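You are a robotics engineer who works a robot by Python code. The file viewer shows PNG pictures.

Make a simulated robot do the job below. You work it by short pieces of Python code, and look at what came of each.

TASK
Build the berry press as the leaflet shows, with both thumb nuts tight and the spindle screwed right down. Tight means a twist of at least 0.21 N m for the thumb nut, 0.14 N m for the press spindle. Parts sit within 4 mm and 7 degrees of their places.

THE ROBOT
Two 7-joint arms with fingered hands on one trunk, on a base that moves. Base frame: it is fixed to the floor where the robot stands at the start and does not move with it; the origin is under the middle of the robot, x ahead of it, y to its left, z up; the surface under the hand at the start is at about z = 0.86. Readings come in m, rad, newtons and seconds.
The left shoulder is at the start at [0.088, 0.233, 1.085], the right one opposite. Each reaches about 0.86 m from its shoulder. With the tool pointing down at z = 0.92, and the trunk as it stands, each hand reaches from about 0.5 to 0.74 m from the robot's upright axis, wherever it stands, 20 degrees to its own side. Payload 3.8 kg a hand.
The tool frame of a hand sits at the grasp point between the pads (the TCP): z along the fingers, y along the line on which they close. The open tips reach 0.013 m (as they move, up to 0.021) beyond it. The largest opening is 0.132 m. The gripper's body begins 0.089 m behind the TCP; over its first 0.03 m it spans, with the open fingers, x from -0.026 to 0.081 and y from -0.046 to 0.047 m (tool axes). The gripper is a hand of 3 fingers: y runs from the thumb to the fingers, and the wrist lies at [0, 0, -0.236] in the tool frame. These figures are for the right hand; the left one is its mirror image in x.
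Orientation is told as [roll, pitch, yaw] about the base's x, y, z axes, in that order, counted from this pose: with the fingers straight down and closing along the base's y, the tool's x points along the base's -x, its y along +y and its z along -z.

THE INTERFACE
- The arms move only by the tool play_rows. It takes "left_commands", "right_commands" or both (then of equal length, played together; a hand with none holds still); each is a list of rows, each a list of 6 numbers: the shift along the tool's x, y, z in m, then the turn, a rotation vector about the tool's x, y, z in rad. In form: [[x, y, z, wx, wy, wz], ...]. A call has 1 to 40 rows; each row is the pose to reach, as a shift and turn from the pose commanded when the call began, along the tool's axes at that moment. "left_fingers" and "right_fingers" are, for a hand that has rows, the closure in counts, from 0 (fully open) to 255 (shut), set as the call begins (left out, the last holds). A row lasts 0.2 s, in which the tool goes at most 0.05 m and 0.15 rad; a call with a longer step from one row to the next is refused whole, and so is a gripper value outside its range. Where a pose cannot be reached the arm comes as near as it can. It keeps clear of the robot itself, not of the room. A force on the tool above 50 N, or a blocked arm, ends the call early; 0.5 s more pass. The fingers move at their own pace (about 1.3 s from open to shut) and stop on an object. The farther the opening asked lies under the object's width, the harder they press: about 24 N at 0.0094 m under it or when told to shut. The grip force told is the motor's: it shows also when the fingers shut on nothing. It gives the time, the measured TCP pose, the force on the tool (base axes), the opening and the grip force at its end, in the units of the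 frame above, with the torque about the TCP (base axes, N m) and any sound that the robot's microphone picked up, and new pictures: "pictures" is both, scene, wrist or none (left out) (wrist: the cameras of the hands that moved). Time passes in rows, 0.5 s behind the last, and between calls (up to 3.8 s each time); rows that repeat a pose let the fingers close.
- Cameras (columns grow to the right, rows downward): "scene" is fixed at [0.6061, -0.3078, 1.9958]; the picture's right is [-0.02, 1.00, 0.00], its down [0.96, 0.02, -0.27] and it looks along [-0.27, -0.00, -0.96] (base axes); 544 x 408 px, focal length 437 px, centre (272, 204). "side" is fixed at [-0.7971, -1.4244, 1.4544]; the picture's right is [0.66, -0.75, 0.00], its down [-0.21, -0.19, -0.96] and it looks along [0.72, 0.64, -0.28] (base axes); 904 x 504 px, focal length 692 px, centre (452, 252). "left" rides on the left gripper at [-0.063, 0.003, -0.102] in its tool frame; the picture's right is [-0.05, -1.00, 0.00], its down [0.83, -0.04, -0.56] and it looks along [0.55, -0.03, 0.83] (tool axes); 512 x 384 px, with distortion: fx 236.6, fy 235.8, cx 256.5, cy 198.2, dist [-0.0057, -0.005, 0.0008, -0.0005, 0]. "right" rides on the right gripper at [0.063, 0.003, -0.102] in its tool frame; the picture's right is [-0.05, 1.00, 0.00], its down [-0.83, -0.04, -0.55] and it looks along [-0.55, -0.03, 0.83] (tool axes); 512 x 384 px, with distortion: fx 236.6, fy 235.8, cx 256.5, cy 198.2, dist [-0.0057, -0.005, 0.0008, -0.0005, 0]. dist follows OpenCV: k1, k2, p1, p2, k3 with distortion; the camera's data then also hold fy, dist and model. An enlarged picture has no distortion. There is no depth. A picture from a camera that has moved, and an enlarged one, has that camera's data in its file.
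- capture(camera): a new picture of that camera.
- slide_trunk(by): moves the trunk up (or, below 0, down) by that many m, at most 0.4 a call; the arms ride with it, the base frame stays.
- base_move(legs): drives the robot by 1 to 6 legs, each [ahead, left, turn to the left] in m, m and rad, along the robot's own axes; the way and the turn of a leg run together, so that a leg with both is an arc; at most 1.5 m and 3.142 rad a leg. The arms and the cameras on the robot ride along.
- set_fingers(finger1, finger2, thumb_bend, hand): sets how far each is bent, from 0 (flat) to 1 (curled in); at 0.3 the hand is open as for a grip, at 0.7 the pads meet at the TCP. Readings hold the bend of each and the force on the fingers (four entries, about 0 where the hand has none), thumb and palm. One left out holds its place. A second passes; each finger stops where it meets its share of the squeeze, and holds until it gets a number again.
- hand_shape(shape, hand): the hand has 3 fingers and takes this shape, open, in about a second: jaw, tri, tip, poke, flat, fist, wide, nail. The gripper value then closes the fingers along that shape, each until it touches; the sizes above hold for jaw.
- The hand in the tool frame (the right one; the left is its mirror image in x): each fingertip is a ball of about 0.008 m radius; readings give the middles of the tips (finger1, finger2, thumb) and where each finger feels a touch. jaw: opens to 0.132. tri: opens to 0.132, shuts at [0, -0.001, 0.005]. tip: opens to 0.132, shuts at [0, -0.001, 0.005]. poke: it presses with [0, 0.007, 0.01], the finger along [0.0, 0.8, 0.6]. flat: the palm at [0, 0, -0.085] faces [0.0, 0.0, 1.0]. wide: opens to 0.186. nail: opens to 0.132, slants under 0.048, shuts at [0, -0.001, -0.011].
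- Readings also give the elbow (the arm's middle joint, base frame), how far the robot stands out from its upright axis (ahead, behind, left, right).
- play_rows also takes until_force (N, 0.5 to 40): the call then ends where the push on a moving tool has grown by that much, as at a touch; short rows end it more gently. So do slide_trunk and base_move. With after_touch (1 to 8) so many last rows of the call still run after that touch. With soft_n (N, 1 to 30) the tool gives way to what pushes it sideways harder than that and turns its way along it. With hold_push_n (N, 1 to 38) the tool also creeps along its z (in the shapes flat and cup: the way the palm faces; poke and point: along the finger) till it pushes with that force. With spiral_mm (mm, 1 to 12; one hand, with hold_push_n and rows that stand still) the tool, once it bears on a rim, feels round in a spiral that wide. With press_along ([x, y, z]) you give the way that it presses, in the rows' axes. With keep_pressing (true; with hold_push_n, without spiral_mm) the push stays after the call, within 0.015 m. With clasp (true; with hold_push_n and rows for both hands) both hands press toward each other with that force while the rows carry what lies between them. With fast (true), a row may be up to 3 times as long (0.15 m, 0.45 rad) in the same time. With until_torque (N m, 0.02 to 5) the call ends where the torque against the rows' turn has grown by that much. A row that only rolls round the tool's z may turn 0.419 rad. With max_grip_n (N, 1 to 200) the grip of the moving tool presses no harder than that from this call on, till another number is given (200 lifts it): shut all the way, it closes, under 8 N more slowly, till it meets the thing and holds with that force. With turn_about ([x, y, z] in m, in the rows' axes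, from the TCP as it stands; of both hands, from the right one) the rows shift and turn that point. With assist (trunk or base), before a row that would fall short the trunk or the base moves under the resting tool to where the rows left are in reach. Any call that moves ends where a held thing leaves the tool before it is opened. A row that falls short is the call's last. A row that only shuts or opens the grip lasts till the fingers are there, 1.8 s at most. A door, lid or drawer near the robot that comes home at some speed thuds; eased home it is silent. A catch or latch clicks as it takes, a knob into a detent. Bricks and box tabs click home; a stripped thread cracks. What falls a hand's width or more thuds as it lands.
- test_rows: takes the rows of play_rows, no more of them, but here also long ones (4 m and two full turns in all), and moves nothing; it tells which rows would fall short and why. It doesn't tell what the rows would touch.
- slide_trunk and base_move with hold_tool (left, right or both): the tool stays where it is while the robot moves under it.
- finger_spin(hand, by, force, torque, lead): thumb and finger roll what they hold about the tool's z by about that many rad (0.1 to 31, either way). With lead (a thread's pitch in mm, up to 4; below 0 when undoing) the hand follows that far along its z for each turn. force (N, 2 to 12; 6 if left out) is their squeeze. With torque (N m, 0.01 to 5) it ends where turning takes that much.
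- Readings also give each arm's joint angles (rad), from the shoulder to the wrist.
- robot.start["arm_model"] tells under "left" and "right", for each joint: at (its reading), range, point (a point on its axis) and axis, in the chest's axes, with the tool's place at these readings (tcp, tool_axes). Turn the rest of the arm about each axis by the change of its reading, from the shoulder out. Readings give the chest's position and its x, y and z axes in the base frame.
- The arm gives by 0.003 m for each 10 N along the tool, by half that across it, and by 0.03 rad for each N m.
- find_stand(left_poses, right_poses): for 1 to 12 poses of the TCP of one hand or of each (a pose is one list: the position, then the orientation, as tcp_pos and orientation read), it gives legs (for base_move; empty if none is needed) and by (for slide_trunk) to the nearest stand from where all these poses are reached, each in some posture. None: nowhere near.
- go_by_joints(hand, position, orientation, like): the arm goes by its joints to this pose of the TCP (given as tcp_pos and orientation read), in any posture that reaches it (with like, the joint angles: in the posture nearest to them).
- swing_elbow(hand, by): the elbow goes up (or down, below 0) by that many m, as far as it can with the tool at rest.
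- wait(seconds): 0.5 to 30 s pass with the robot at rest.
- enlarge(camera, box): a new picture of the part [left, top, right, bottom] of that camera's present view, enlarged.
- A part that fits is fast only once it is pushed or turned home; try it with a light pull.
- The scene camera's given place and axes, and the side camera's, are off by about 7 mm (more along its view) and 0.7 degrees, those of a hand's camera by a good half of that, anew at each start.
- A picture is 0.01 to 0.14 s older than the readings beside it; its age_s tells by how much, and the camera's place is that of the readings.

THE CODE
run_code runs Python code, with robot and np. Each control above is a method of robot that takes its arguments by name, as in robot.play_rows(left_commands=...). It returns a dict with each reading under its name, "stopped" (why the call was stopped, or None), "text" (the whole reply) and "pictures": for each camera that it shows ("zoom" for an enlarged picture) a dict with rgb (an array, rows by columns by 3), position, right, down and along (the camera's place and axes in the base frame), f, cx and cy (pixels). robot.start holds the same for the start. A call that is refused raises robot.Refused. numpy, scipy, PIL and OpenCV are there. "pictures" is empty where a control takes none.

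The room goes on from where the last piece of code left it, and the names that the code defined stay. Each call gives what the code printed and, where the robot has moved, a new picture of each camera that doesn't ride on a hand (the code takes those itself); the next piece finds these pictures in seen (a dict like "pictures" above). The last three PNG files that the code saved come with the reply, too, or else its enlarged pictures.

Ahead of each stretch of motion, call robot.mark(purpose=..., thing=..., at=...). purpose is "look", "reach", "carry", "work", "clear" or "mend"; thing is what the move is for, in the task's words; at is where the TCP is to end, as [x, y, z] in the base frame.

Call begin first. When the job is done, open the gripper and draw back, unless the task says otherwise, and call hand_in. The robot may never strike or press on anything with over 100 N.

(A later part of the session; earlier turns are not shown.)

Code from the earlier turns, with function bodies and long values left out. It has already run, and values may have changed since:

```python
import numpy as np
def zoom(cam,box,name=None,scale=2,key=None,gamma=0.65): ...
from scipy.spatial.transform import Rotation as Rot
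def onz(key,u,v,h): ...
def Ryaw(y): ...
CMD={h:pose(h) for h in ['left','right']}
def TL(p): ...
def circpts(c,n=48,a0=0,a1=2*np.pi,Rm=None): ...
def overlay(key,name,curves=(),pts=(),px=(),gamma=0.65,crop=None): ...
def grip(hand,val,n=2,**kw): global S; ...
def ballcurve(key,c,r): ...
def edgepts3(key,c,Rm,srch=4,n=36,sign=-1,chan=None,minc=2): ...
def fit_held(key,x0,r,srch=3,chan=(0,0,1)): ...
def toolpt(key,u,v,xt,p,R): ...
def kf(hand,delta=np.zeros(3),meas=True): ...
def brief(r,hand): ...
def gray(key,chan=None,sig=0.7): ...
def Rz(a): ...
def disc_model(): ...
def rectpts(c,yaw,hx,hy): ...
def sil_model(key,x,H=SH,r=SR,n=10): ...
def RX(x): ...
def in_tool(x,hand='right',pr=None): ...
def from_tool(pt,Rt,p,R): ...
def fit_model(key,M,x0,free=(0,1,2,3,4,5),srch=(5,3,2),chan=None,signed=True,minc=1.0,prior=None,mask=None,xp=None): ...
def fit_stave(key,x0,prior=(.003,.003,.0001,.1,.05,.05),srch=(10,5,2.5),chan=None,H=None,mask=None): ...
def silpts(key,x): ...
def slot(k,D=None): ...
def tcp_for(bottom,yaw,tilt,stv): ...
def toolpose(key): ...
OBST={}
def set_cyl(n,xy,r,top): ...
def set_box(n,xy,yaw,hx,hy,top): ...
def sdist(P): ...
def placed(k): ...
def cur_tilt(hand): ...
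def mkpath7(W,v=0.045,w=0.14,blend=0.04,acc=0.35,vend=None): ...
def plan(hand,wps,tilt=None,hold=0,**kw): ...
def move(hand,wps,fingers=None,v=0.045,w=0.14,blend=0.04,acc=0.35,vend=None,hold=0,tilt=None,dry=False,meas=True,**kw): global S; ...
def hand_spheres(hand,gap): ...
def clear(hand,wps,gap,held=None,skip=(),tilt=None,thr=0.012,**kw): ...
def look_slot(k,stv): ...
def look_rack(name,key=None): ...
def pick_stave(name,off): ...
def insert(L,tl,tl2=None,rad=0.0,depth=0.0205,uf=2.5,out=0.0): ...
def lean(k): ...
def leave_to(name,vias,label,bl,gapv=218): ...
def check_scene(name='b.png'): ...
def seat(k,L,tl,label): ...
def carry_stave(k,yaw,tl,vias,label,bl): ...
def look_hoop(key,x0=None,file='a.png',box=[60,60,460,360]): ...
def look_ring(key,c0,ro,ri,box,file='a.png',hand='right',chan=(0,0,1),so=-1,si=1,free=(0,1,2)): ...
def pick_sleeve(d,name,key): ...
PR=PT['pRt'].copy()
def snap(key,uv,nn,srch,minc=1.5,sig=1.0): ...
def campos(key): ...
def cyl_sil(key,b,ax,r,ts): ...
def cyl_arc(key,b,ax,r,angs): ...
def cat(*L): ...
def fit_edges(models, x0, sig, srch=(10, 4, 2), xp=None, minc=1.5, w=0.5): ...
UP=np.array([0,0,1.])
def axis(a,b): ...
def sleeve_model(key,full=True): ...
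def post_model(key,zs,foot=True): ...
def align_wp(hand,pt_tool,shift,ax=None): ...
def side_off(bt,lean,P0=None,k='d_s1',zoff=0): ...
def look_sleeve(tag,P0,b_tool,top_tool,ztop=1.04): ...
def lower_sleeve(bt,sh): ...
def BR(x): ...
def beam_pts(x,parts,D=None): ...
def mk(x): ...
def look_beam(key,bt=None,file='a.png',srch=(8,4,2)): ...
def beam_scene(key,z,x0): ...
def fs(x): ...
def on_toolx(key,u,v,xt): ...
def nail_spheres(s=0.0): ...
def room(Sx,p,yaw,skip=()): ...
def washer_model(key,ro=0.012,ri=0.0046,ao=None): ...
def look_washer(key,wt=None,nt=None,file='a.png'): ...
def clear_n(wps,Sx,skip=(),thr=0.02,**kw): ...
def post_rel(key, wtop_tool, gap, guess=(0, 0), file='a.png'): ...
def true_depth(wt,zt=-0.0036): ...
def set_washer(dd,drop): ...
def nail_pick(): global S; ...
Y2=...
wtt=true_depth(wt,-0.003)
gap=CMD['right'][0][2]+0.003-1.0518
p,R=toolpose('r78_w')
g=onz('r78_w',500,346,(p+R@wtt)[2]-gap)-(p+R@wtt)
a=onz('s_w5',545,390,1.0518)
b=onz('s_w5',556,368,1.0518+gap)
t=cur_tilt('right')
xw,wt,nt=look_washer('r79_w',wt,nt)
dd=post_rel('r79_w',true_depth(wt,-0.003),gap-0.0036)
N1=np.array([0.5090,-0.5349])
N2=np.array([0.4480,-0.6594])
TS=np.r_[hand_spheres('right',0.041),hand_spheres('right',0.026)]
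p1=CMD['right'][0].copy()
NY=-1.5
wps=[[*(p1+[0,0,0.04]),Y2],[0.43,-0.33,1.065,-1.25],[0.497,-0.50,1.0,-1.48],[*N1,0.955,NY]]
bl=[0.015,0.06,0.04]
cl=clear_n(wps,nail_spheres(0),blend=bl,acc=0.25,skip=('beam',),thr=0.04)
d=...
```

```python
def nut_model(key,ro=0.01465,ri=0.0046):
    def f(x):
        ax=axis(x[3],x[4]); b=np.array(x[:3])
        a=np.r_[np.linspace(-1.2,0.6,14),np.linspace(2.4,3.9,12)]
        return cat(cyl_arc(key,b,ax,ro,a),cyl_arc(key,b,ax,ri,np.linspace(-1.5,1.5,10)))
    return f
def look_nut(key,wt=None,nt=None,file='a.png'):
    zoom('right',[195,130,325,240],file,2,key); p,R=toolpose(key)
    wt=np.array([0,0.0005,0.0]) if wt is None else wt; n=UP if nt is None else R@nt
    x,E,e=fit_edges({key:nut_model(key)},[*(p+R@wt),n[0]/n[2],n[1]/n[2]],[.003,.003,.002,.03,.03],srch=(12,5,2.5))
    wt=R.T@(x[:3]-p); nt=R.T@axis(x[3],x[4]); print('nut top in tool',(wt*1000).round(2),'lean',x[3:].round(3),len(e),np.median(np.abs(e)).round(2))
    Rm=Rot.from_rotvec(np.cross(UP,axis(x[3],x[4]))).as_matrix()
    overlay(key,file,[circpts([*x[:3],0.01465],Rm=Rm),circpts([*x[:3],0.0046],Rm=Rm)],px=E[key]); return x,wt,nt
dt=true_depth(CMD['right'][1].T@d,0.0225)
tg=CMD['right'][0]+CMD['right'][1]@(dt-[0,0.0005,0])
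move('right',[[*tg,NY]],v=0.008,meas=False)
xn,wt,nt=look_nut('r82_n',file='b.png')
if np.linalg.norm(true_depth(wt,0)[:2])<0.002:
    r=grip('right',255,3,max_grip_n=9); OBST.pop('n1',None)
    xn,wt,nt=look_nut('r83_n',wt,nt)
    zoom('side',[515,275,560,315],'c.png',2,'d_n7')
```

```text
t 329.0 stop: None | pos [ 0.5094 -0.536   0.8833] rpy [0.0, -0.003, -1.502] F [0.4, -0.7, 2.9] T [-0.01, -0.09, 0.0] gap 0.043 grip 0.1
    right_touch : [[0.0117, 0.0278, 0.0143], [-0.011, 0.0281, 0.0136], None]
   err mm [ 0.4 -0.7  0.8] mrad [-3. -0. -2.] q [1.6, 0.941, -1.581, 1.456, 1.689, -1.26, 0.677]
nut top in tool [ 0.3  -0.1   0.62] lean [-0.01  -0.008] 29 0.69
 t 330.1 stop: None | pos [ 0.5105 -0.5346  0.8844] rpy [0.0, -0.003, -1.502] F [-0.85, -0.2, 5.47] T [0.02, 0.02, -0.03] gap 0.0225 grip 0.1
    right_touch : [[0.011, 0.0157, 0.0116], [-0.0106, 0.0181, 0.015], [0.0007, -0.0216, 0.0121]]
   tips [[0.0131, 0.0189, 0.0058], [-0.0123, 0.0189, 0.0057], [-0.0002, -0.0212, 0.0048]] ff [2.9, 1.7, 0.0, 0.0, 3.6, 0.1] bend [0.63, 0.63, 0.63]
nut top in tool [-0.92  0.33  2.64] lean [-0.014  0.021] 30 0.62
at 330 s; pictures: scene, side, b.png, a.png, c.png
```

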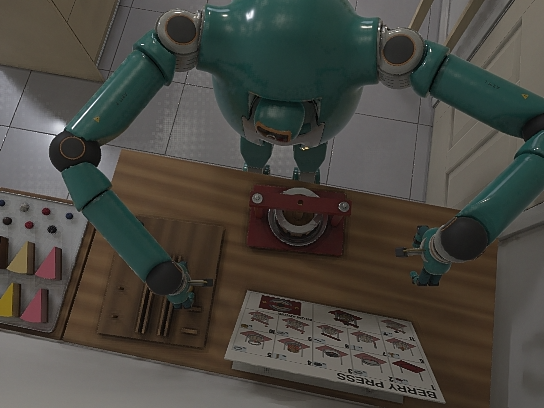

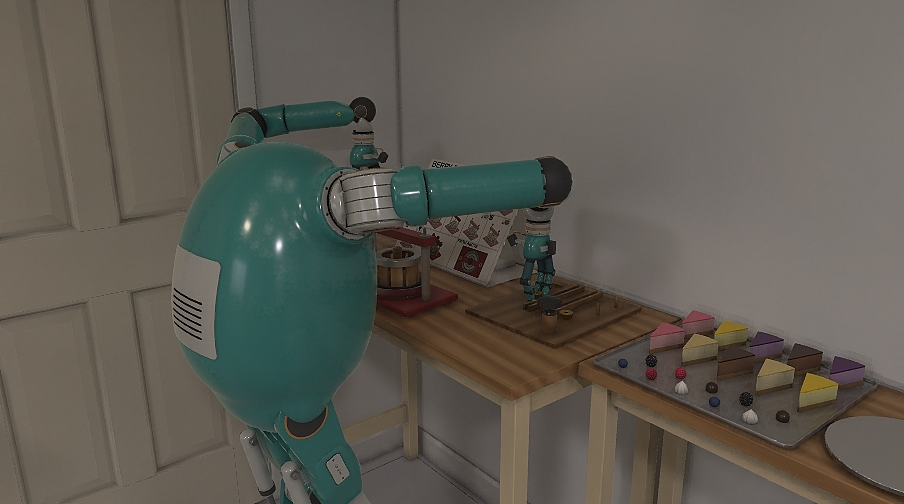

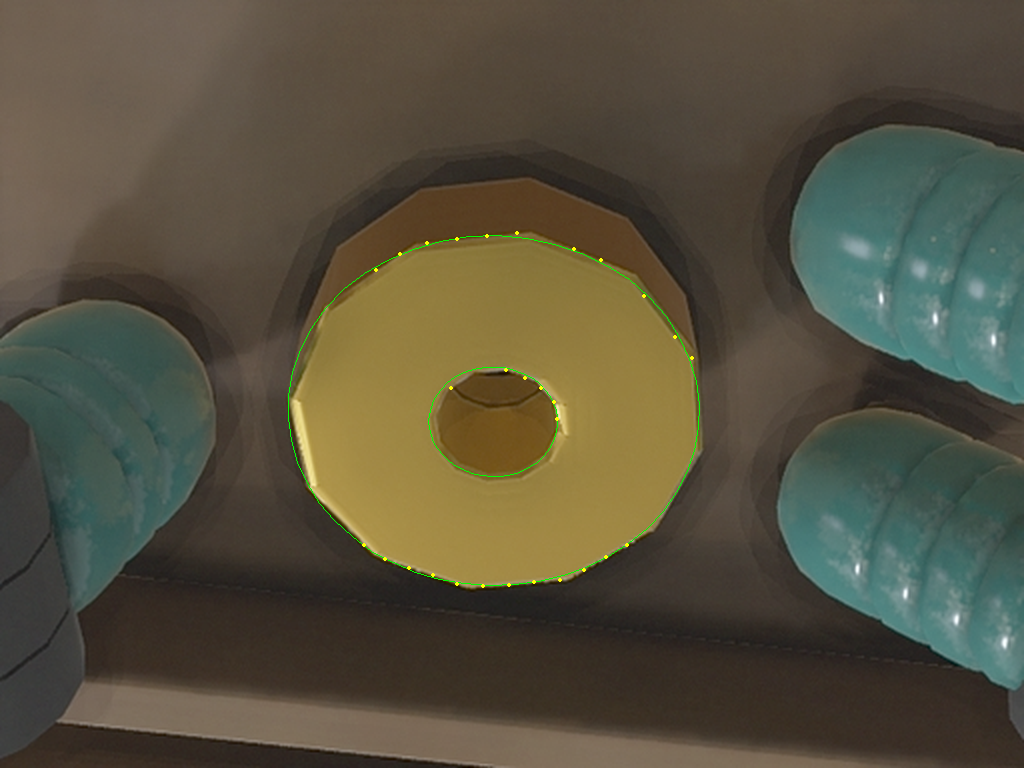

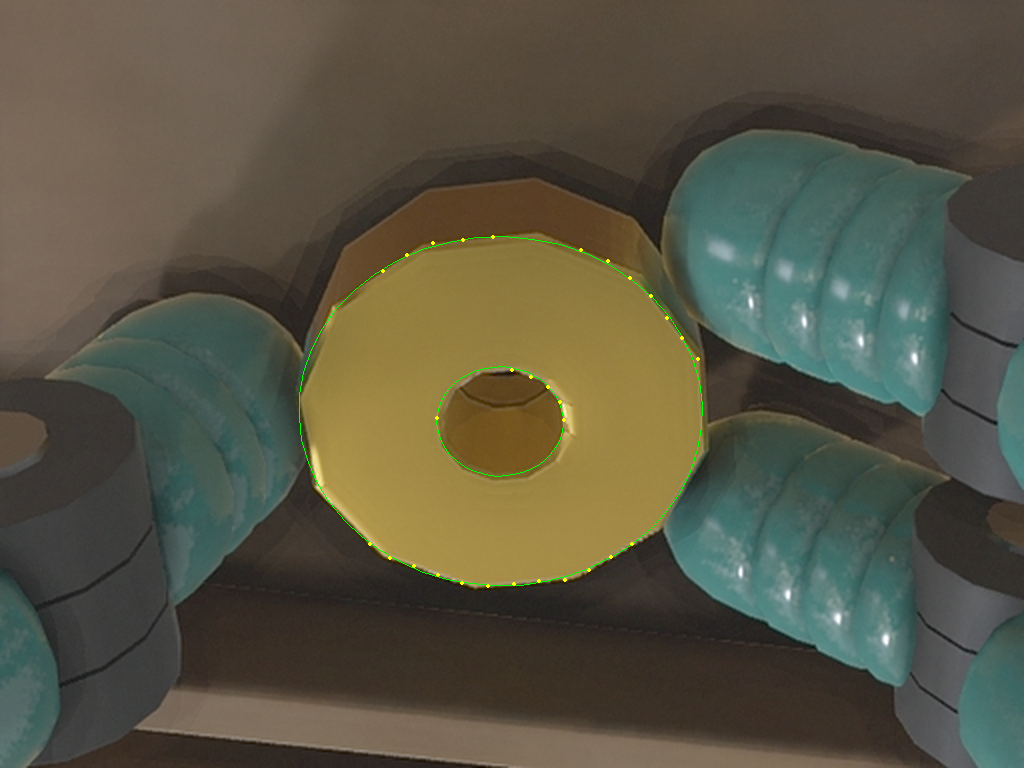

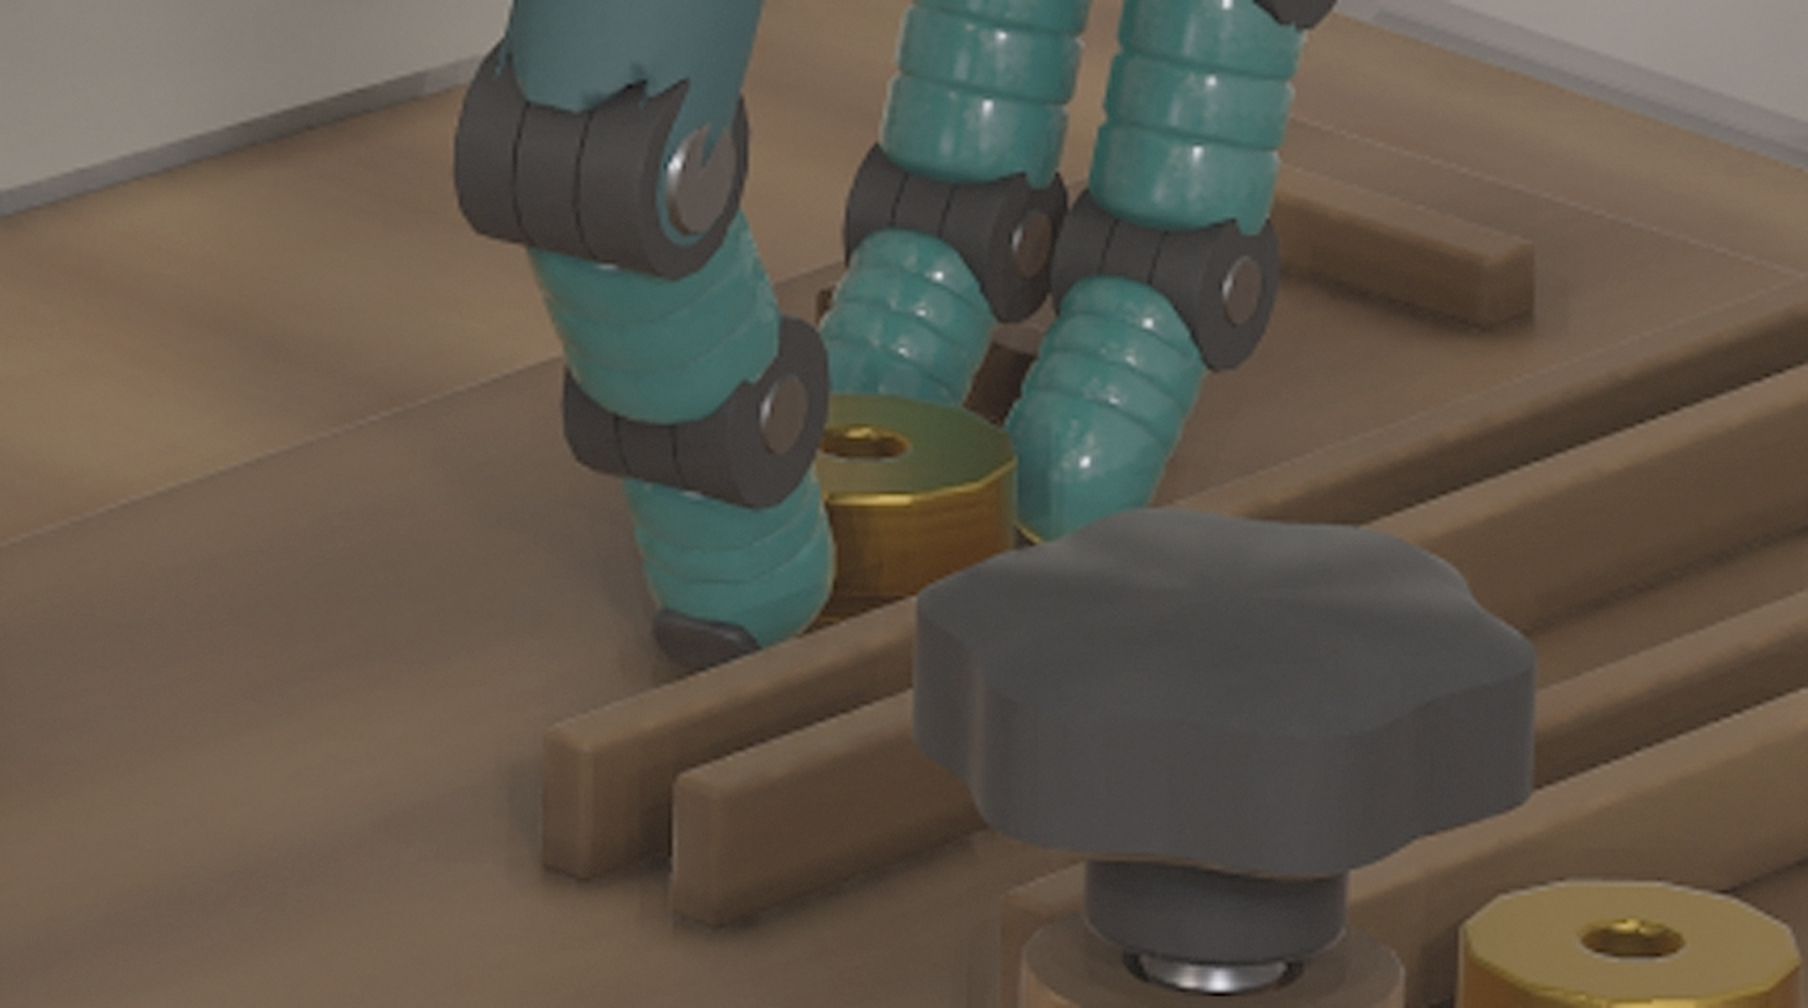

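```python
r=robot.wait(seconds=0.7); S=r; brief(r,'right'); print(r['right_finger forces'],r['right_fingertips'])
xn,wt,nt=look_nut('r84_n',wt,nt)
```

```text
t 330.8 stop: None | pos [ 0.5094 -0.5357  0.8836] rpy [0.001, -0.003, -1.502] F [-0.33, -0.74, 5.25] T [0.02, 0.01, -0.03] gap 0.0221 grip 8.8
    right_touch : [[0.0106, 0.014, 0.009], [-0.0076, 0.0109, 0.0053], [0.0015, -0.0163, 0.0055]]
[7.5, 3.4, 0.0, 0.1, 9.4, 0.0] [[0.012, 0.0181, 0.0048], [-0.0114, 0.0162, 0.0048], [-0.0005, -0.0209, 0.0035]]
nut top in tool [-0.4   0.43  1.62] lean [0.007 0.023] 28 0.44
at 331 s; pictures: scene, side, a.png
```

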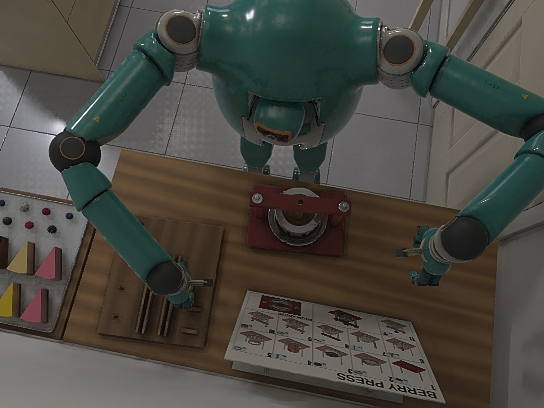

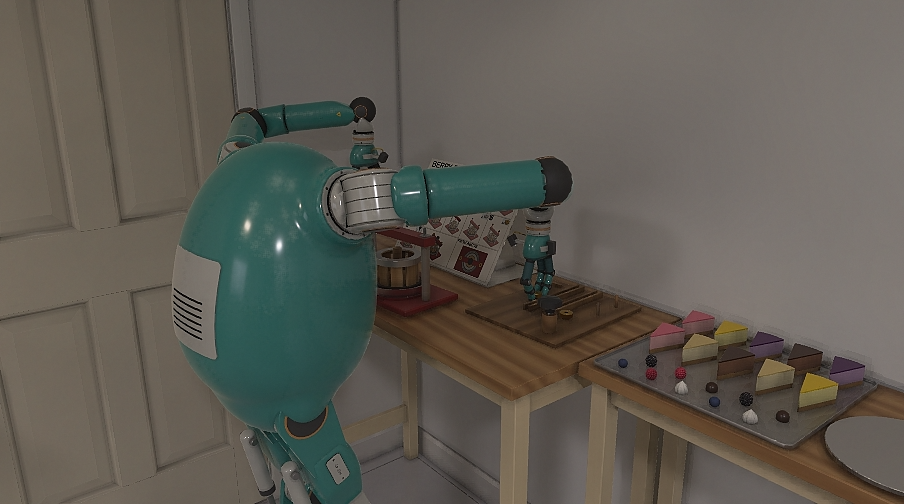

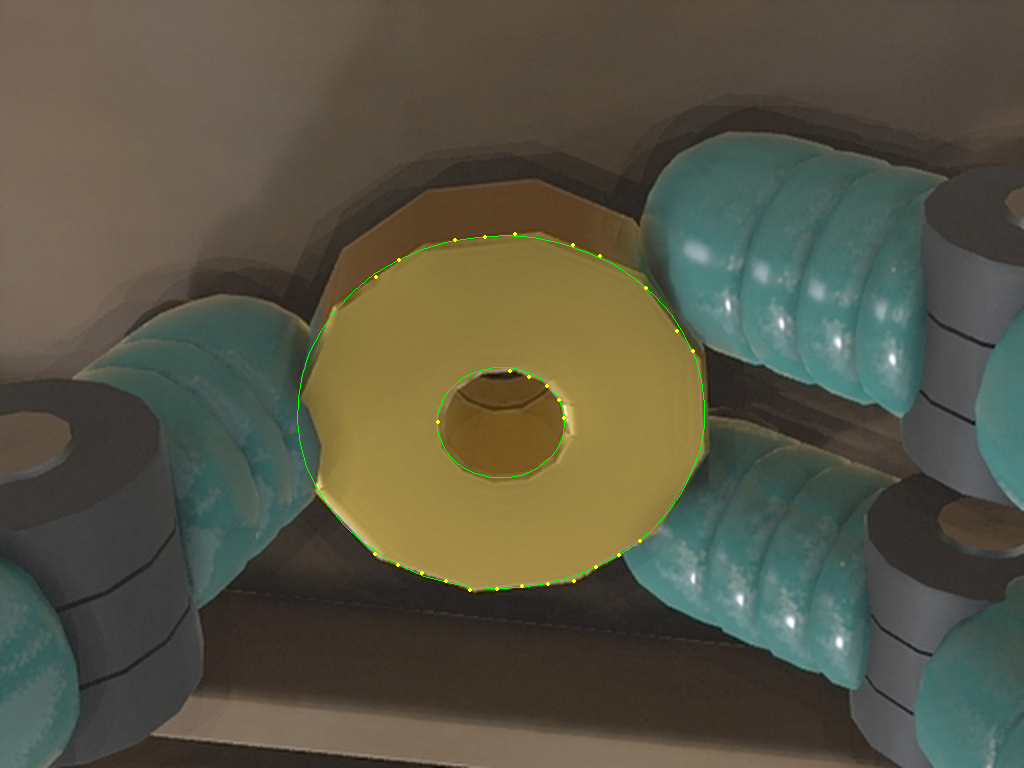

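```python
HN=np.array([[0.009*np.cos(a),0.009*np.sin(a),0.006,0.007] for a in np.linspace(0,2*np.pi,8,endpoint=False)]+[[0,0,0.007,0.008]])
Y2=-0.3; p1=CMD['right'][0].copy(); T=np.r_[PR[:2]+[0.0012,-0.0003]-(Ryaw(Y2)@[0,0.0005,0])[:2],1.0725]
wps=[[*(p1+[0,0,0.05]),NY],[0.40,-0.44,1.08,-0.8],[*T[:2],1.095,Y2],[*T,Y2]]; bl=[0.03,0.04,0.017]
cl=clear('right',wps,0.022,held=HN,blend=bl,acc=0.18,v=0.035)
if cl>0.002 and move('right',wps,blend=bl,acc=0.18,v=0.035,dry=True):
    robot.mark(purpose='carry',thing='thumb nut',at=[*T[:2],1.065])
    move('right',wps,blend=bl,acc=0.18,v=0.035)
    print(S['right_finger forces'],S['right_fingertips'])
    xn,wt,nt=look_nut('r85_n',wt,nt)
    zoom('right',[176,70,336,230],'b.png',2,'r85_w')
    zoom('side',[405,205,445,245],'c.png',2,'d_n8')
```

```text
clearance mm: {'pRt': (4.5, 16), 'railA1': (11.9, 1)} rows 16
  test 16 every row is in reach
 t 334.5 stop: None | pos [ 0.3156 -0.3562  1.0723] rpy [-0.001, 0.004, -0.299] F [-0.7, 0.4, -0.8] T [0.0, 0.03, -0.03] gap 0.0204 grip 9.0
    right_touch : [[0.0087, 0.0128, 0.005], [-0.0078, 0.0107, 0.0044], [0.0011, -0.0137, 0.0041]]
   err mm [-0.7 -0.6 -0.2] mrad [0. 4. 1.] q [1.983, 0.871, -1.307, 2.084, 1.955, -1.508, 0.288]
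[5.1, 3.6, 0.0, 0.0, 8.1, 0.1] [[0.012, 0.0181, 0.0048], [-0.0114, 0.0162, 0.0048], [-0.0005, -0.0206, 0.0036]]
nut top in tool [-0.49  0.6   2.4 ] lean [-0.03  0.01] 34 0.71
at 334 s; pictures: scene, side, a.png, b.png, c.png
```

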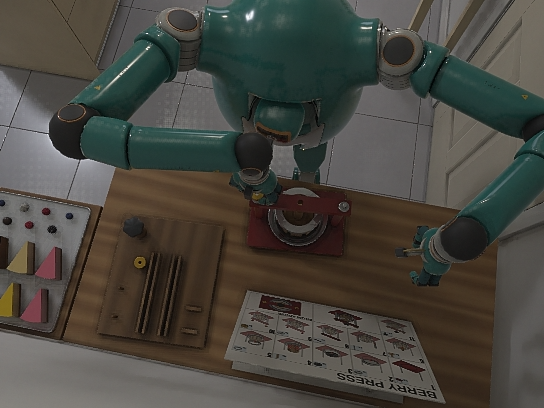

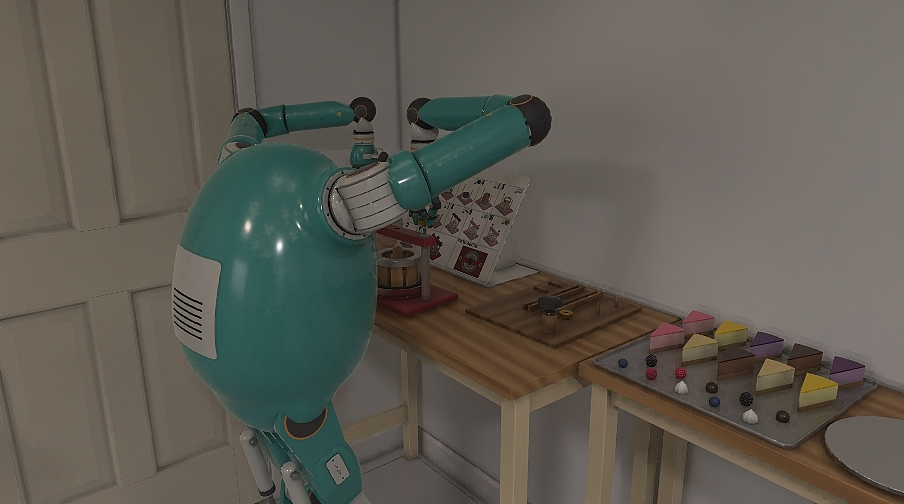

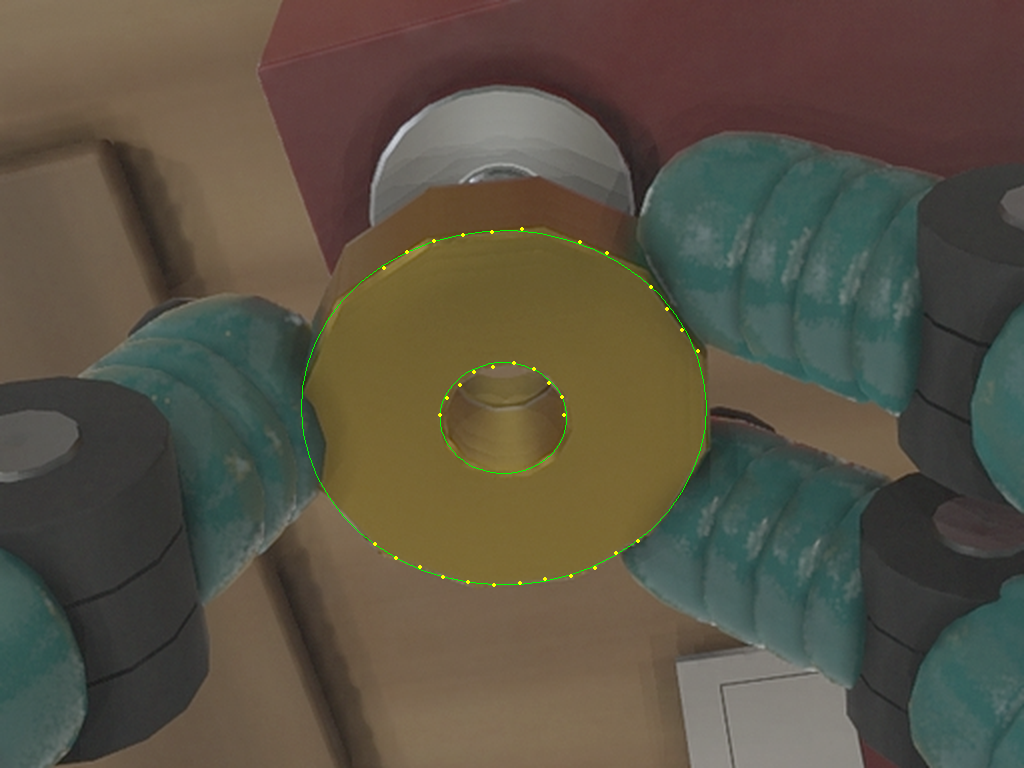

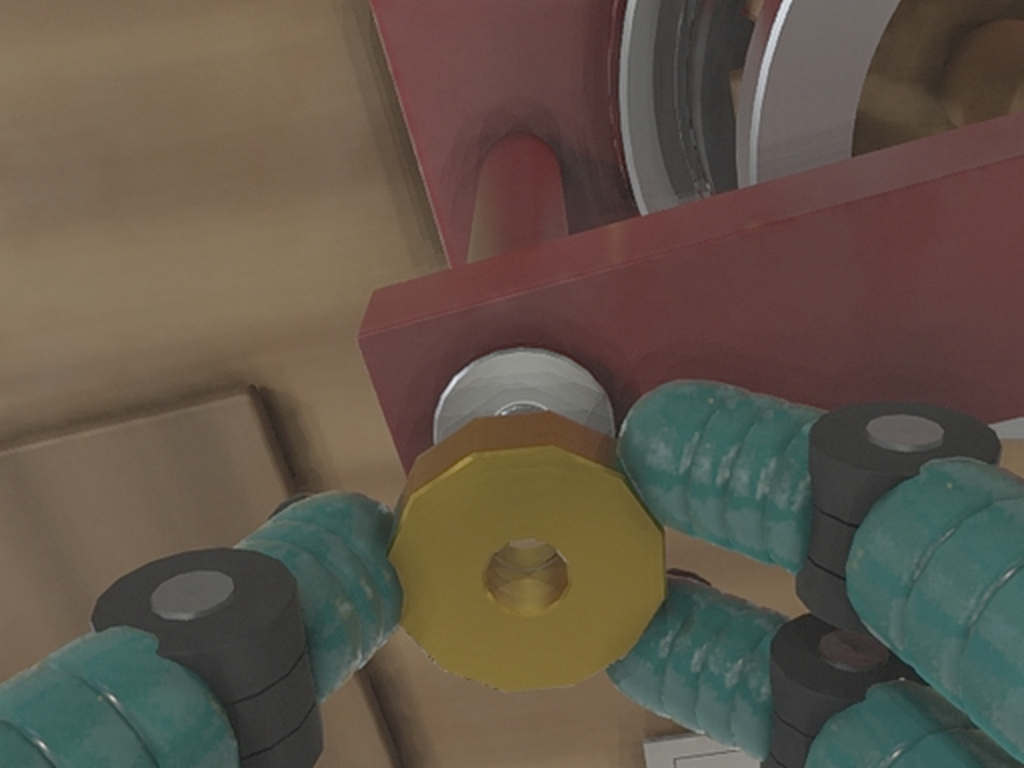

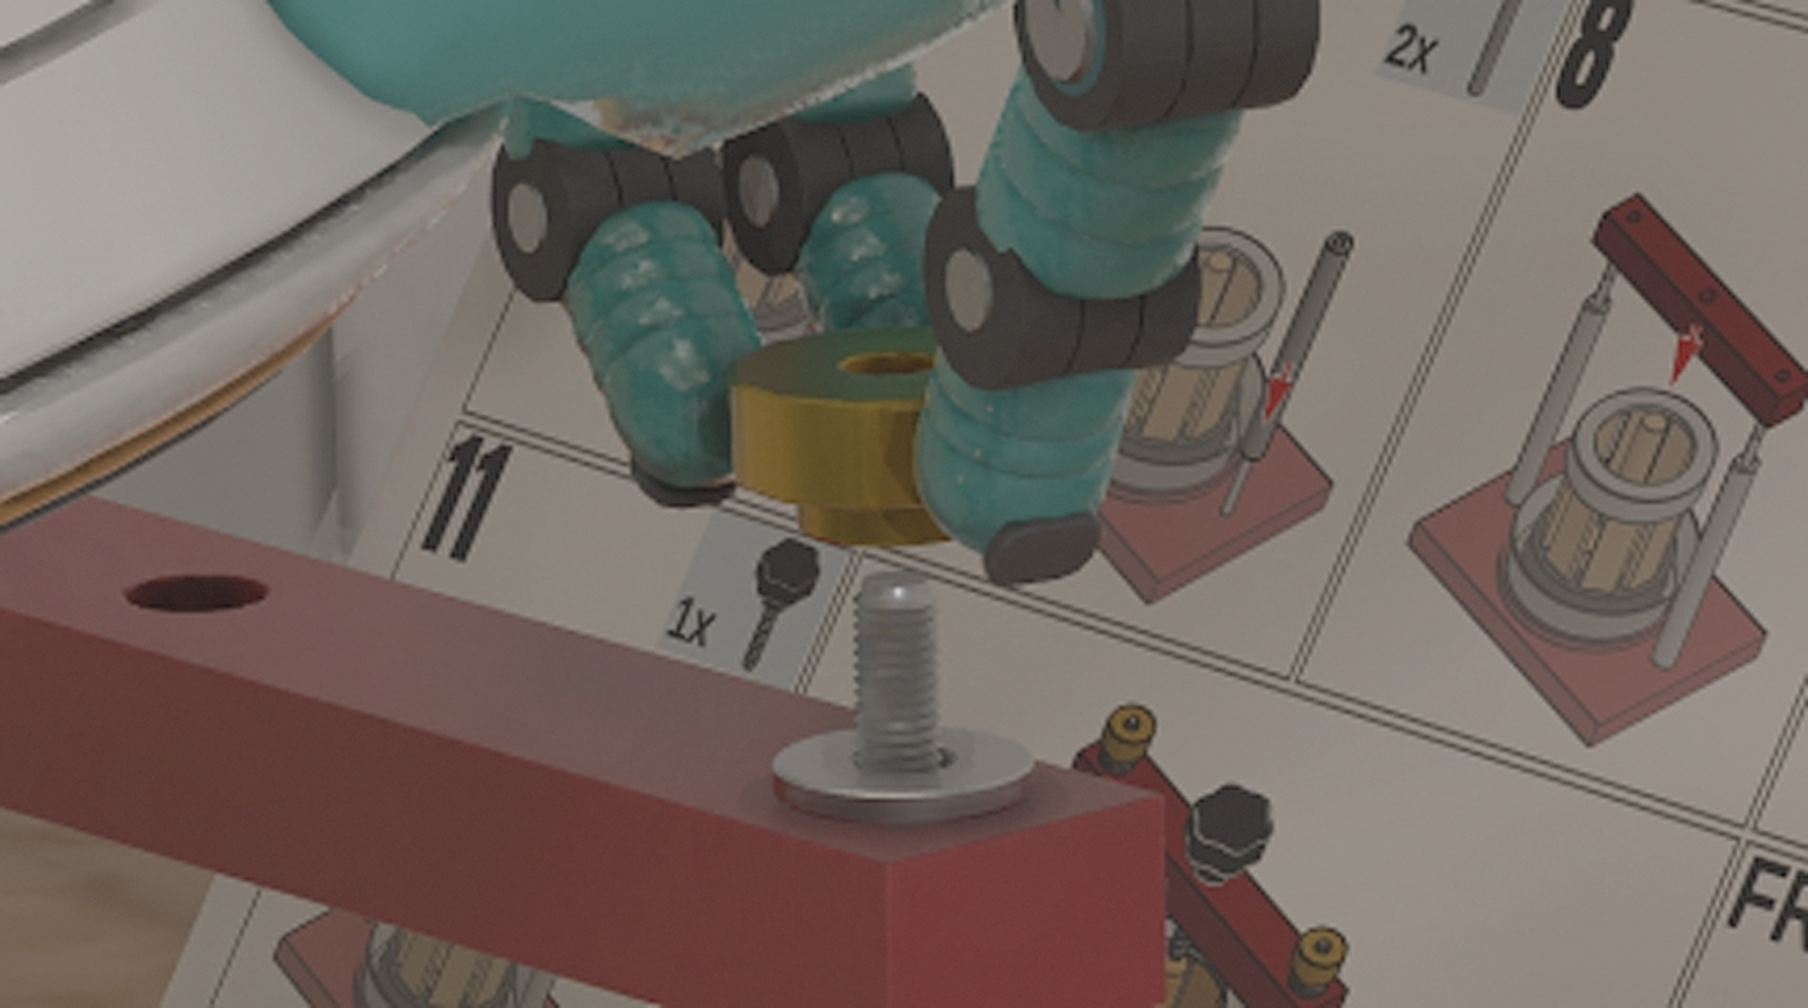

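```python
t=cur_tilt('right'); p1=CMD['right'][0]+Ryaw(Y2)@[-0.0002,-0.0002,0]
r=move('right',[[*(p1-[0,0,0.003]),Y2,*t],[*(p1-[0,0,0.016]),Y2,*t]],v=0.0016,acc=0.8,blend=0.0005,until_force=2.0,meas=False)
print('down',(p1[2]-CMD['right'][0][2])*1000,S['right_finger forces'],S['right_fingertips'])
xn,wt,nt=look_nut('r86_n',wt,nt)
zoom('side',[405,205,445,245],'c.png',2,'d_n9')
```

```text
t 337.5 stop: stopped in row 11 (right hand): the force on the tool changed by as much as was asked; the commanded pose now lies on the row's line, as far along as the tool got | pos [ 0.3166 -0.3564  1.0554] rpy [-0.001, 0.004, -0.299] F [0.3, -0.8, -0.5] T [0.03, 0.01, 0.03] gap 0.0204 grip 9.1
    right_touch : [[0.009, 0.013, 0.0055], [-0.0078, 0.011, 0.0048], [0.0015, -0.0135, 0.0036]]
down 16.000000000000014 [4.7, 3.6, 0.0, 0.0, 7.9, 0.0] [[0.012, 0.0181, 0.0048], [-0.0114, 0.0162, 0.0048], [-0.0001, -0.0209, 0.0043]]
nut top in tool [-0.95  0.21  3.43] lean [-0.028  0.006] 33 0.62
at 338 s; pictures: scene, side, a.png, c.png
```

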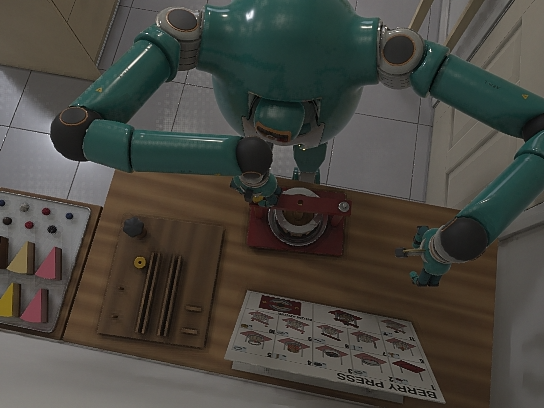

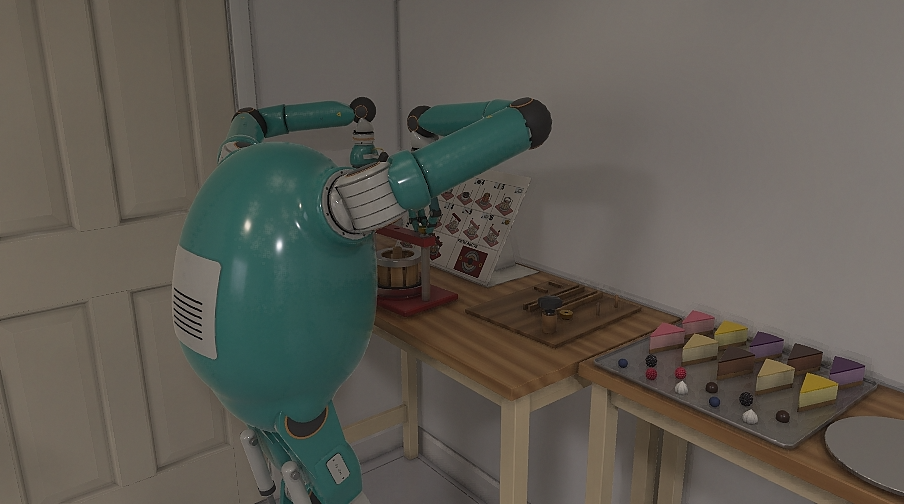

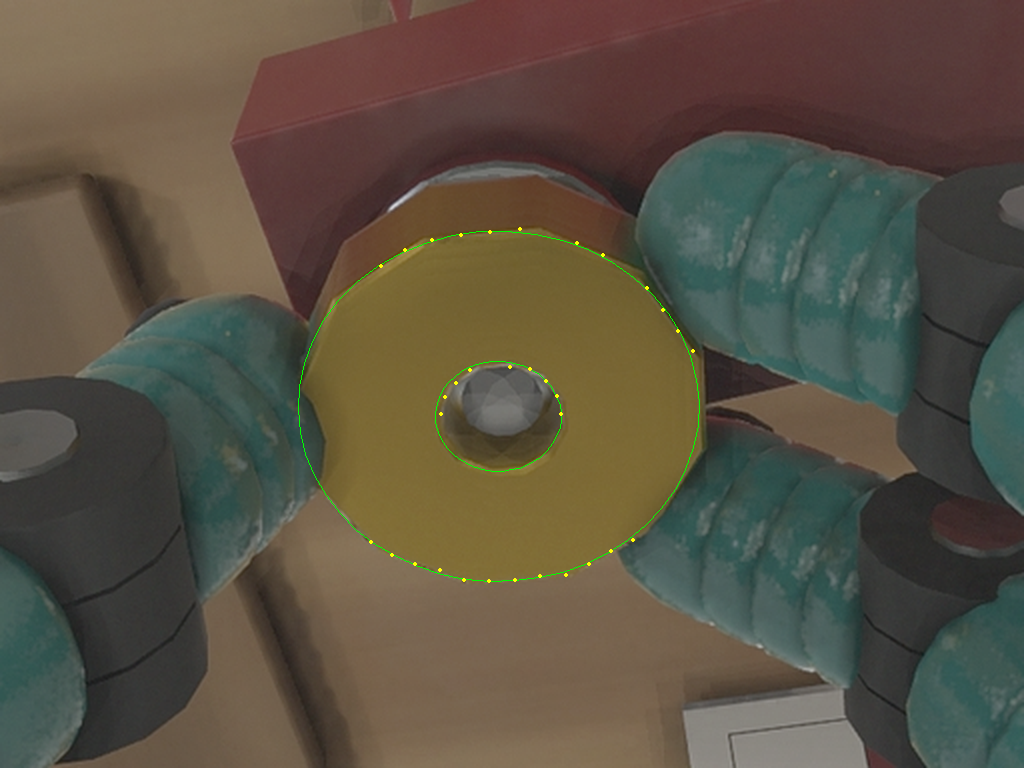

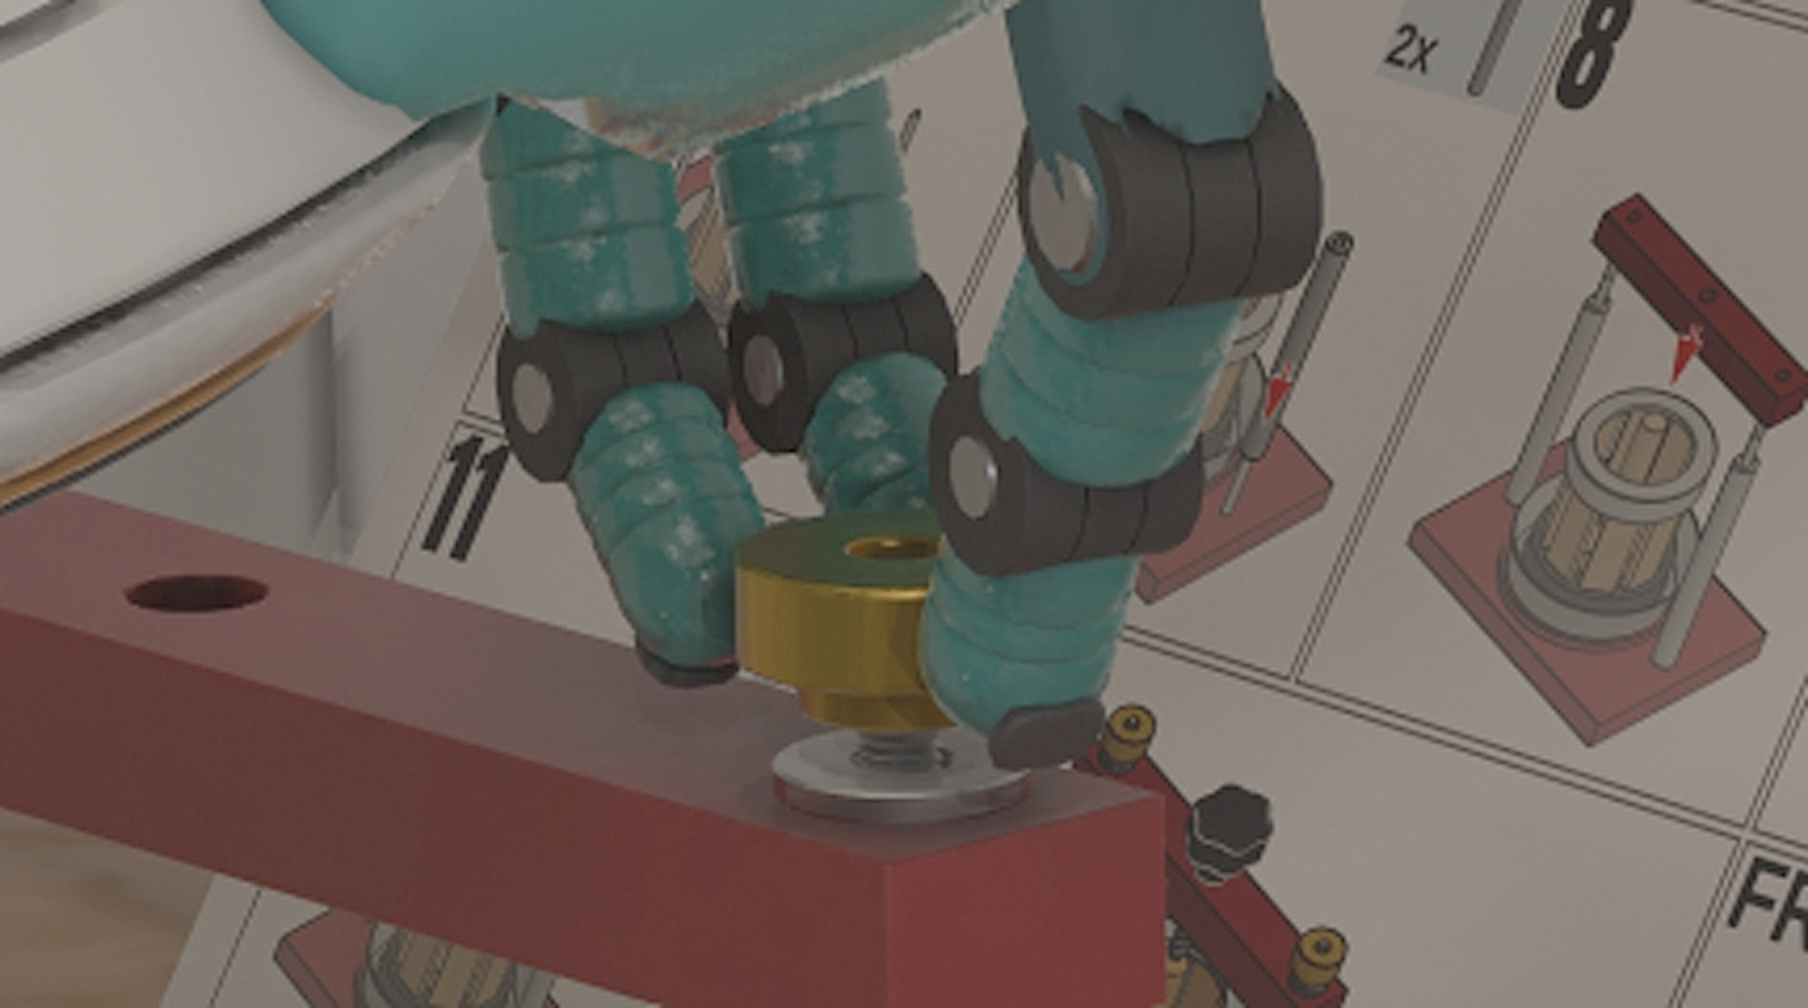

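```python
robot.mark(purpose='work',thing='thumb nut',at=[*CMD['right'][0][:2],1.051])
r=robot.finger_spin(hand='right',by=6.3,lead=1.25,torque=0.29); S=r; brief(r,'right'); print(r['right_finger forces'],r['right_fingertips'],r['right_joint angles'])
zoom('right',[195,130,325,240],'a.png',2,'r87_n')
zoom('side',[405,205,445,245],'c.png',2,'d_n10')
```

```text
t 357.9 stop: None | pos [ 0.3152 -0.3544  1.0543] rpy [0.006, -0.004, 2.844] F [0.24, 0.0, 0.09] T [0.02, 0.0, -0.01] gap 0.0295 grip 0.0
    fingers rolled : 6.283
    strokes : 3
[0.0, 0.0, 0.1, 0.1, 0.1, 0.0] [[0.0116, 0.0231, 0.006], [-0.0115, 0.023, 0.0045], [-0.0007, -0.0225, 0.0042]] [2.66, 0.726, -2.168, 2.093, 2.426, -0.869, 3.007]
at 358 s; pictures: scene, side, a.png, c.png
```

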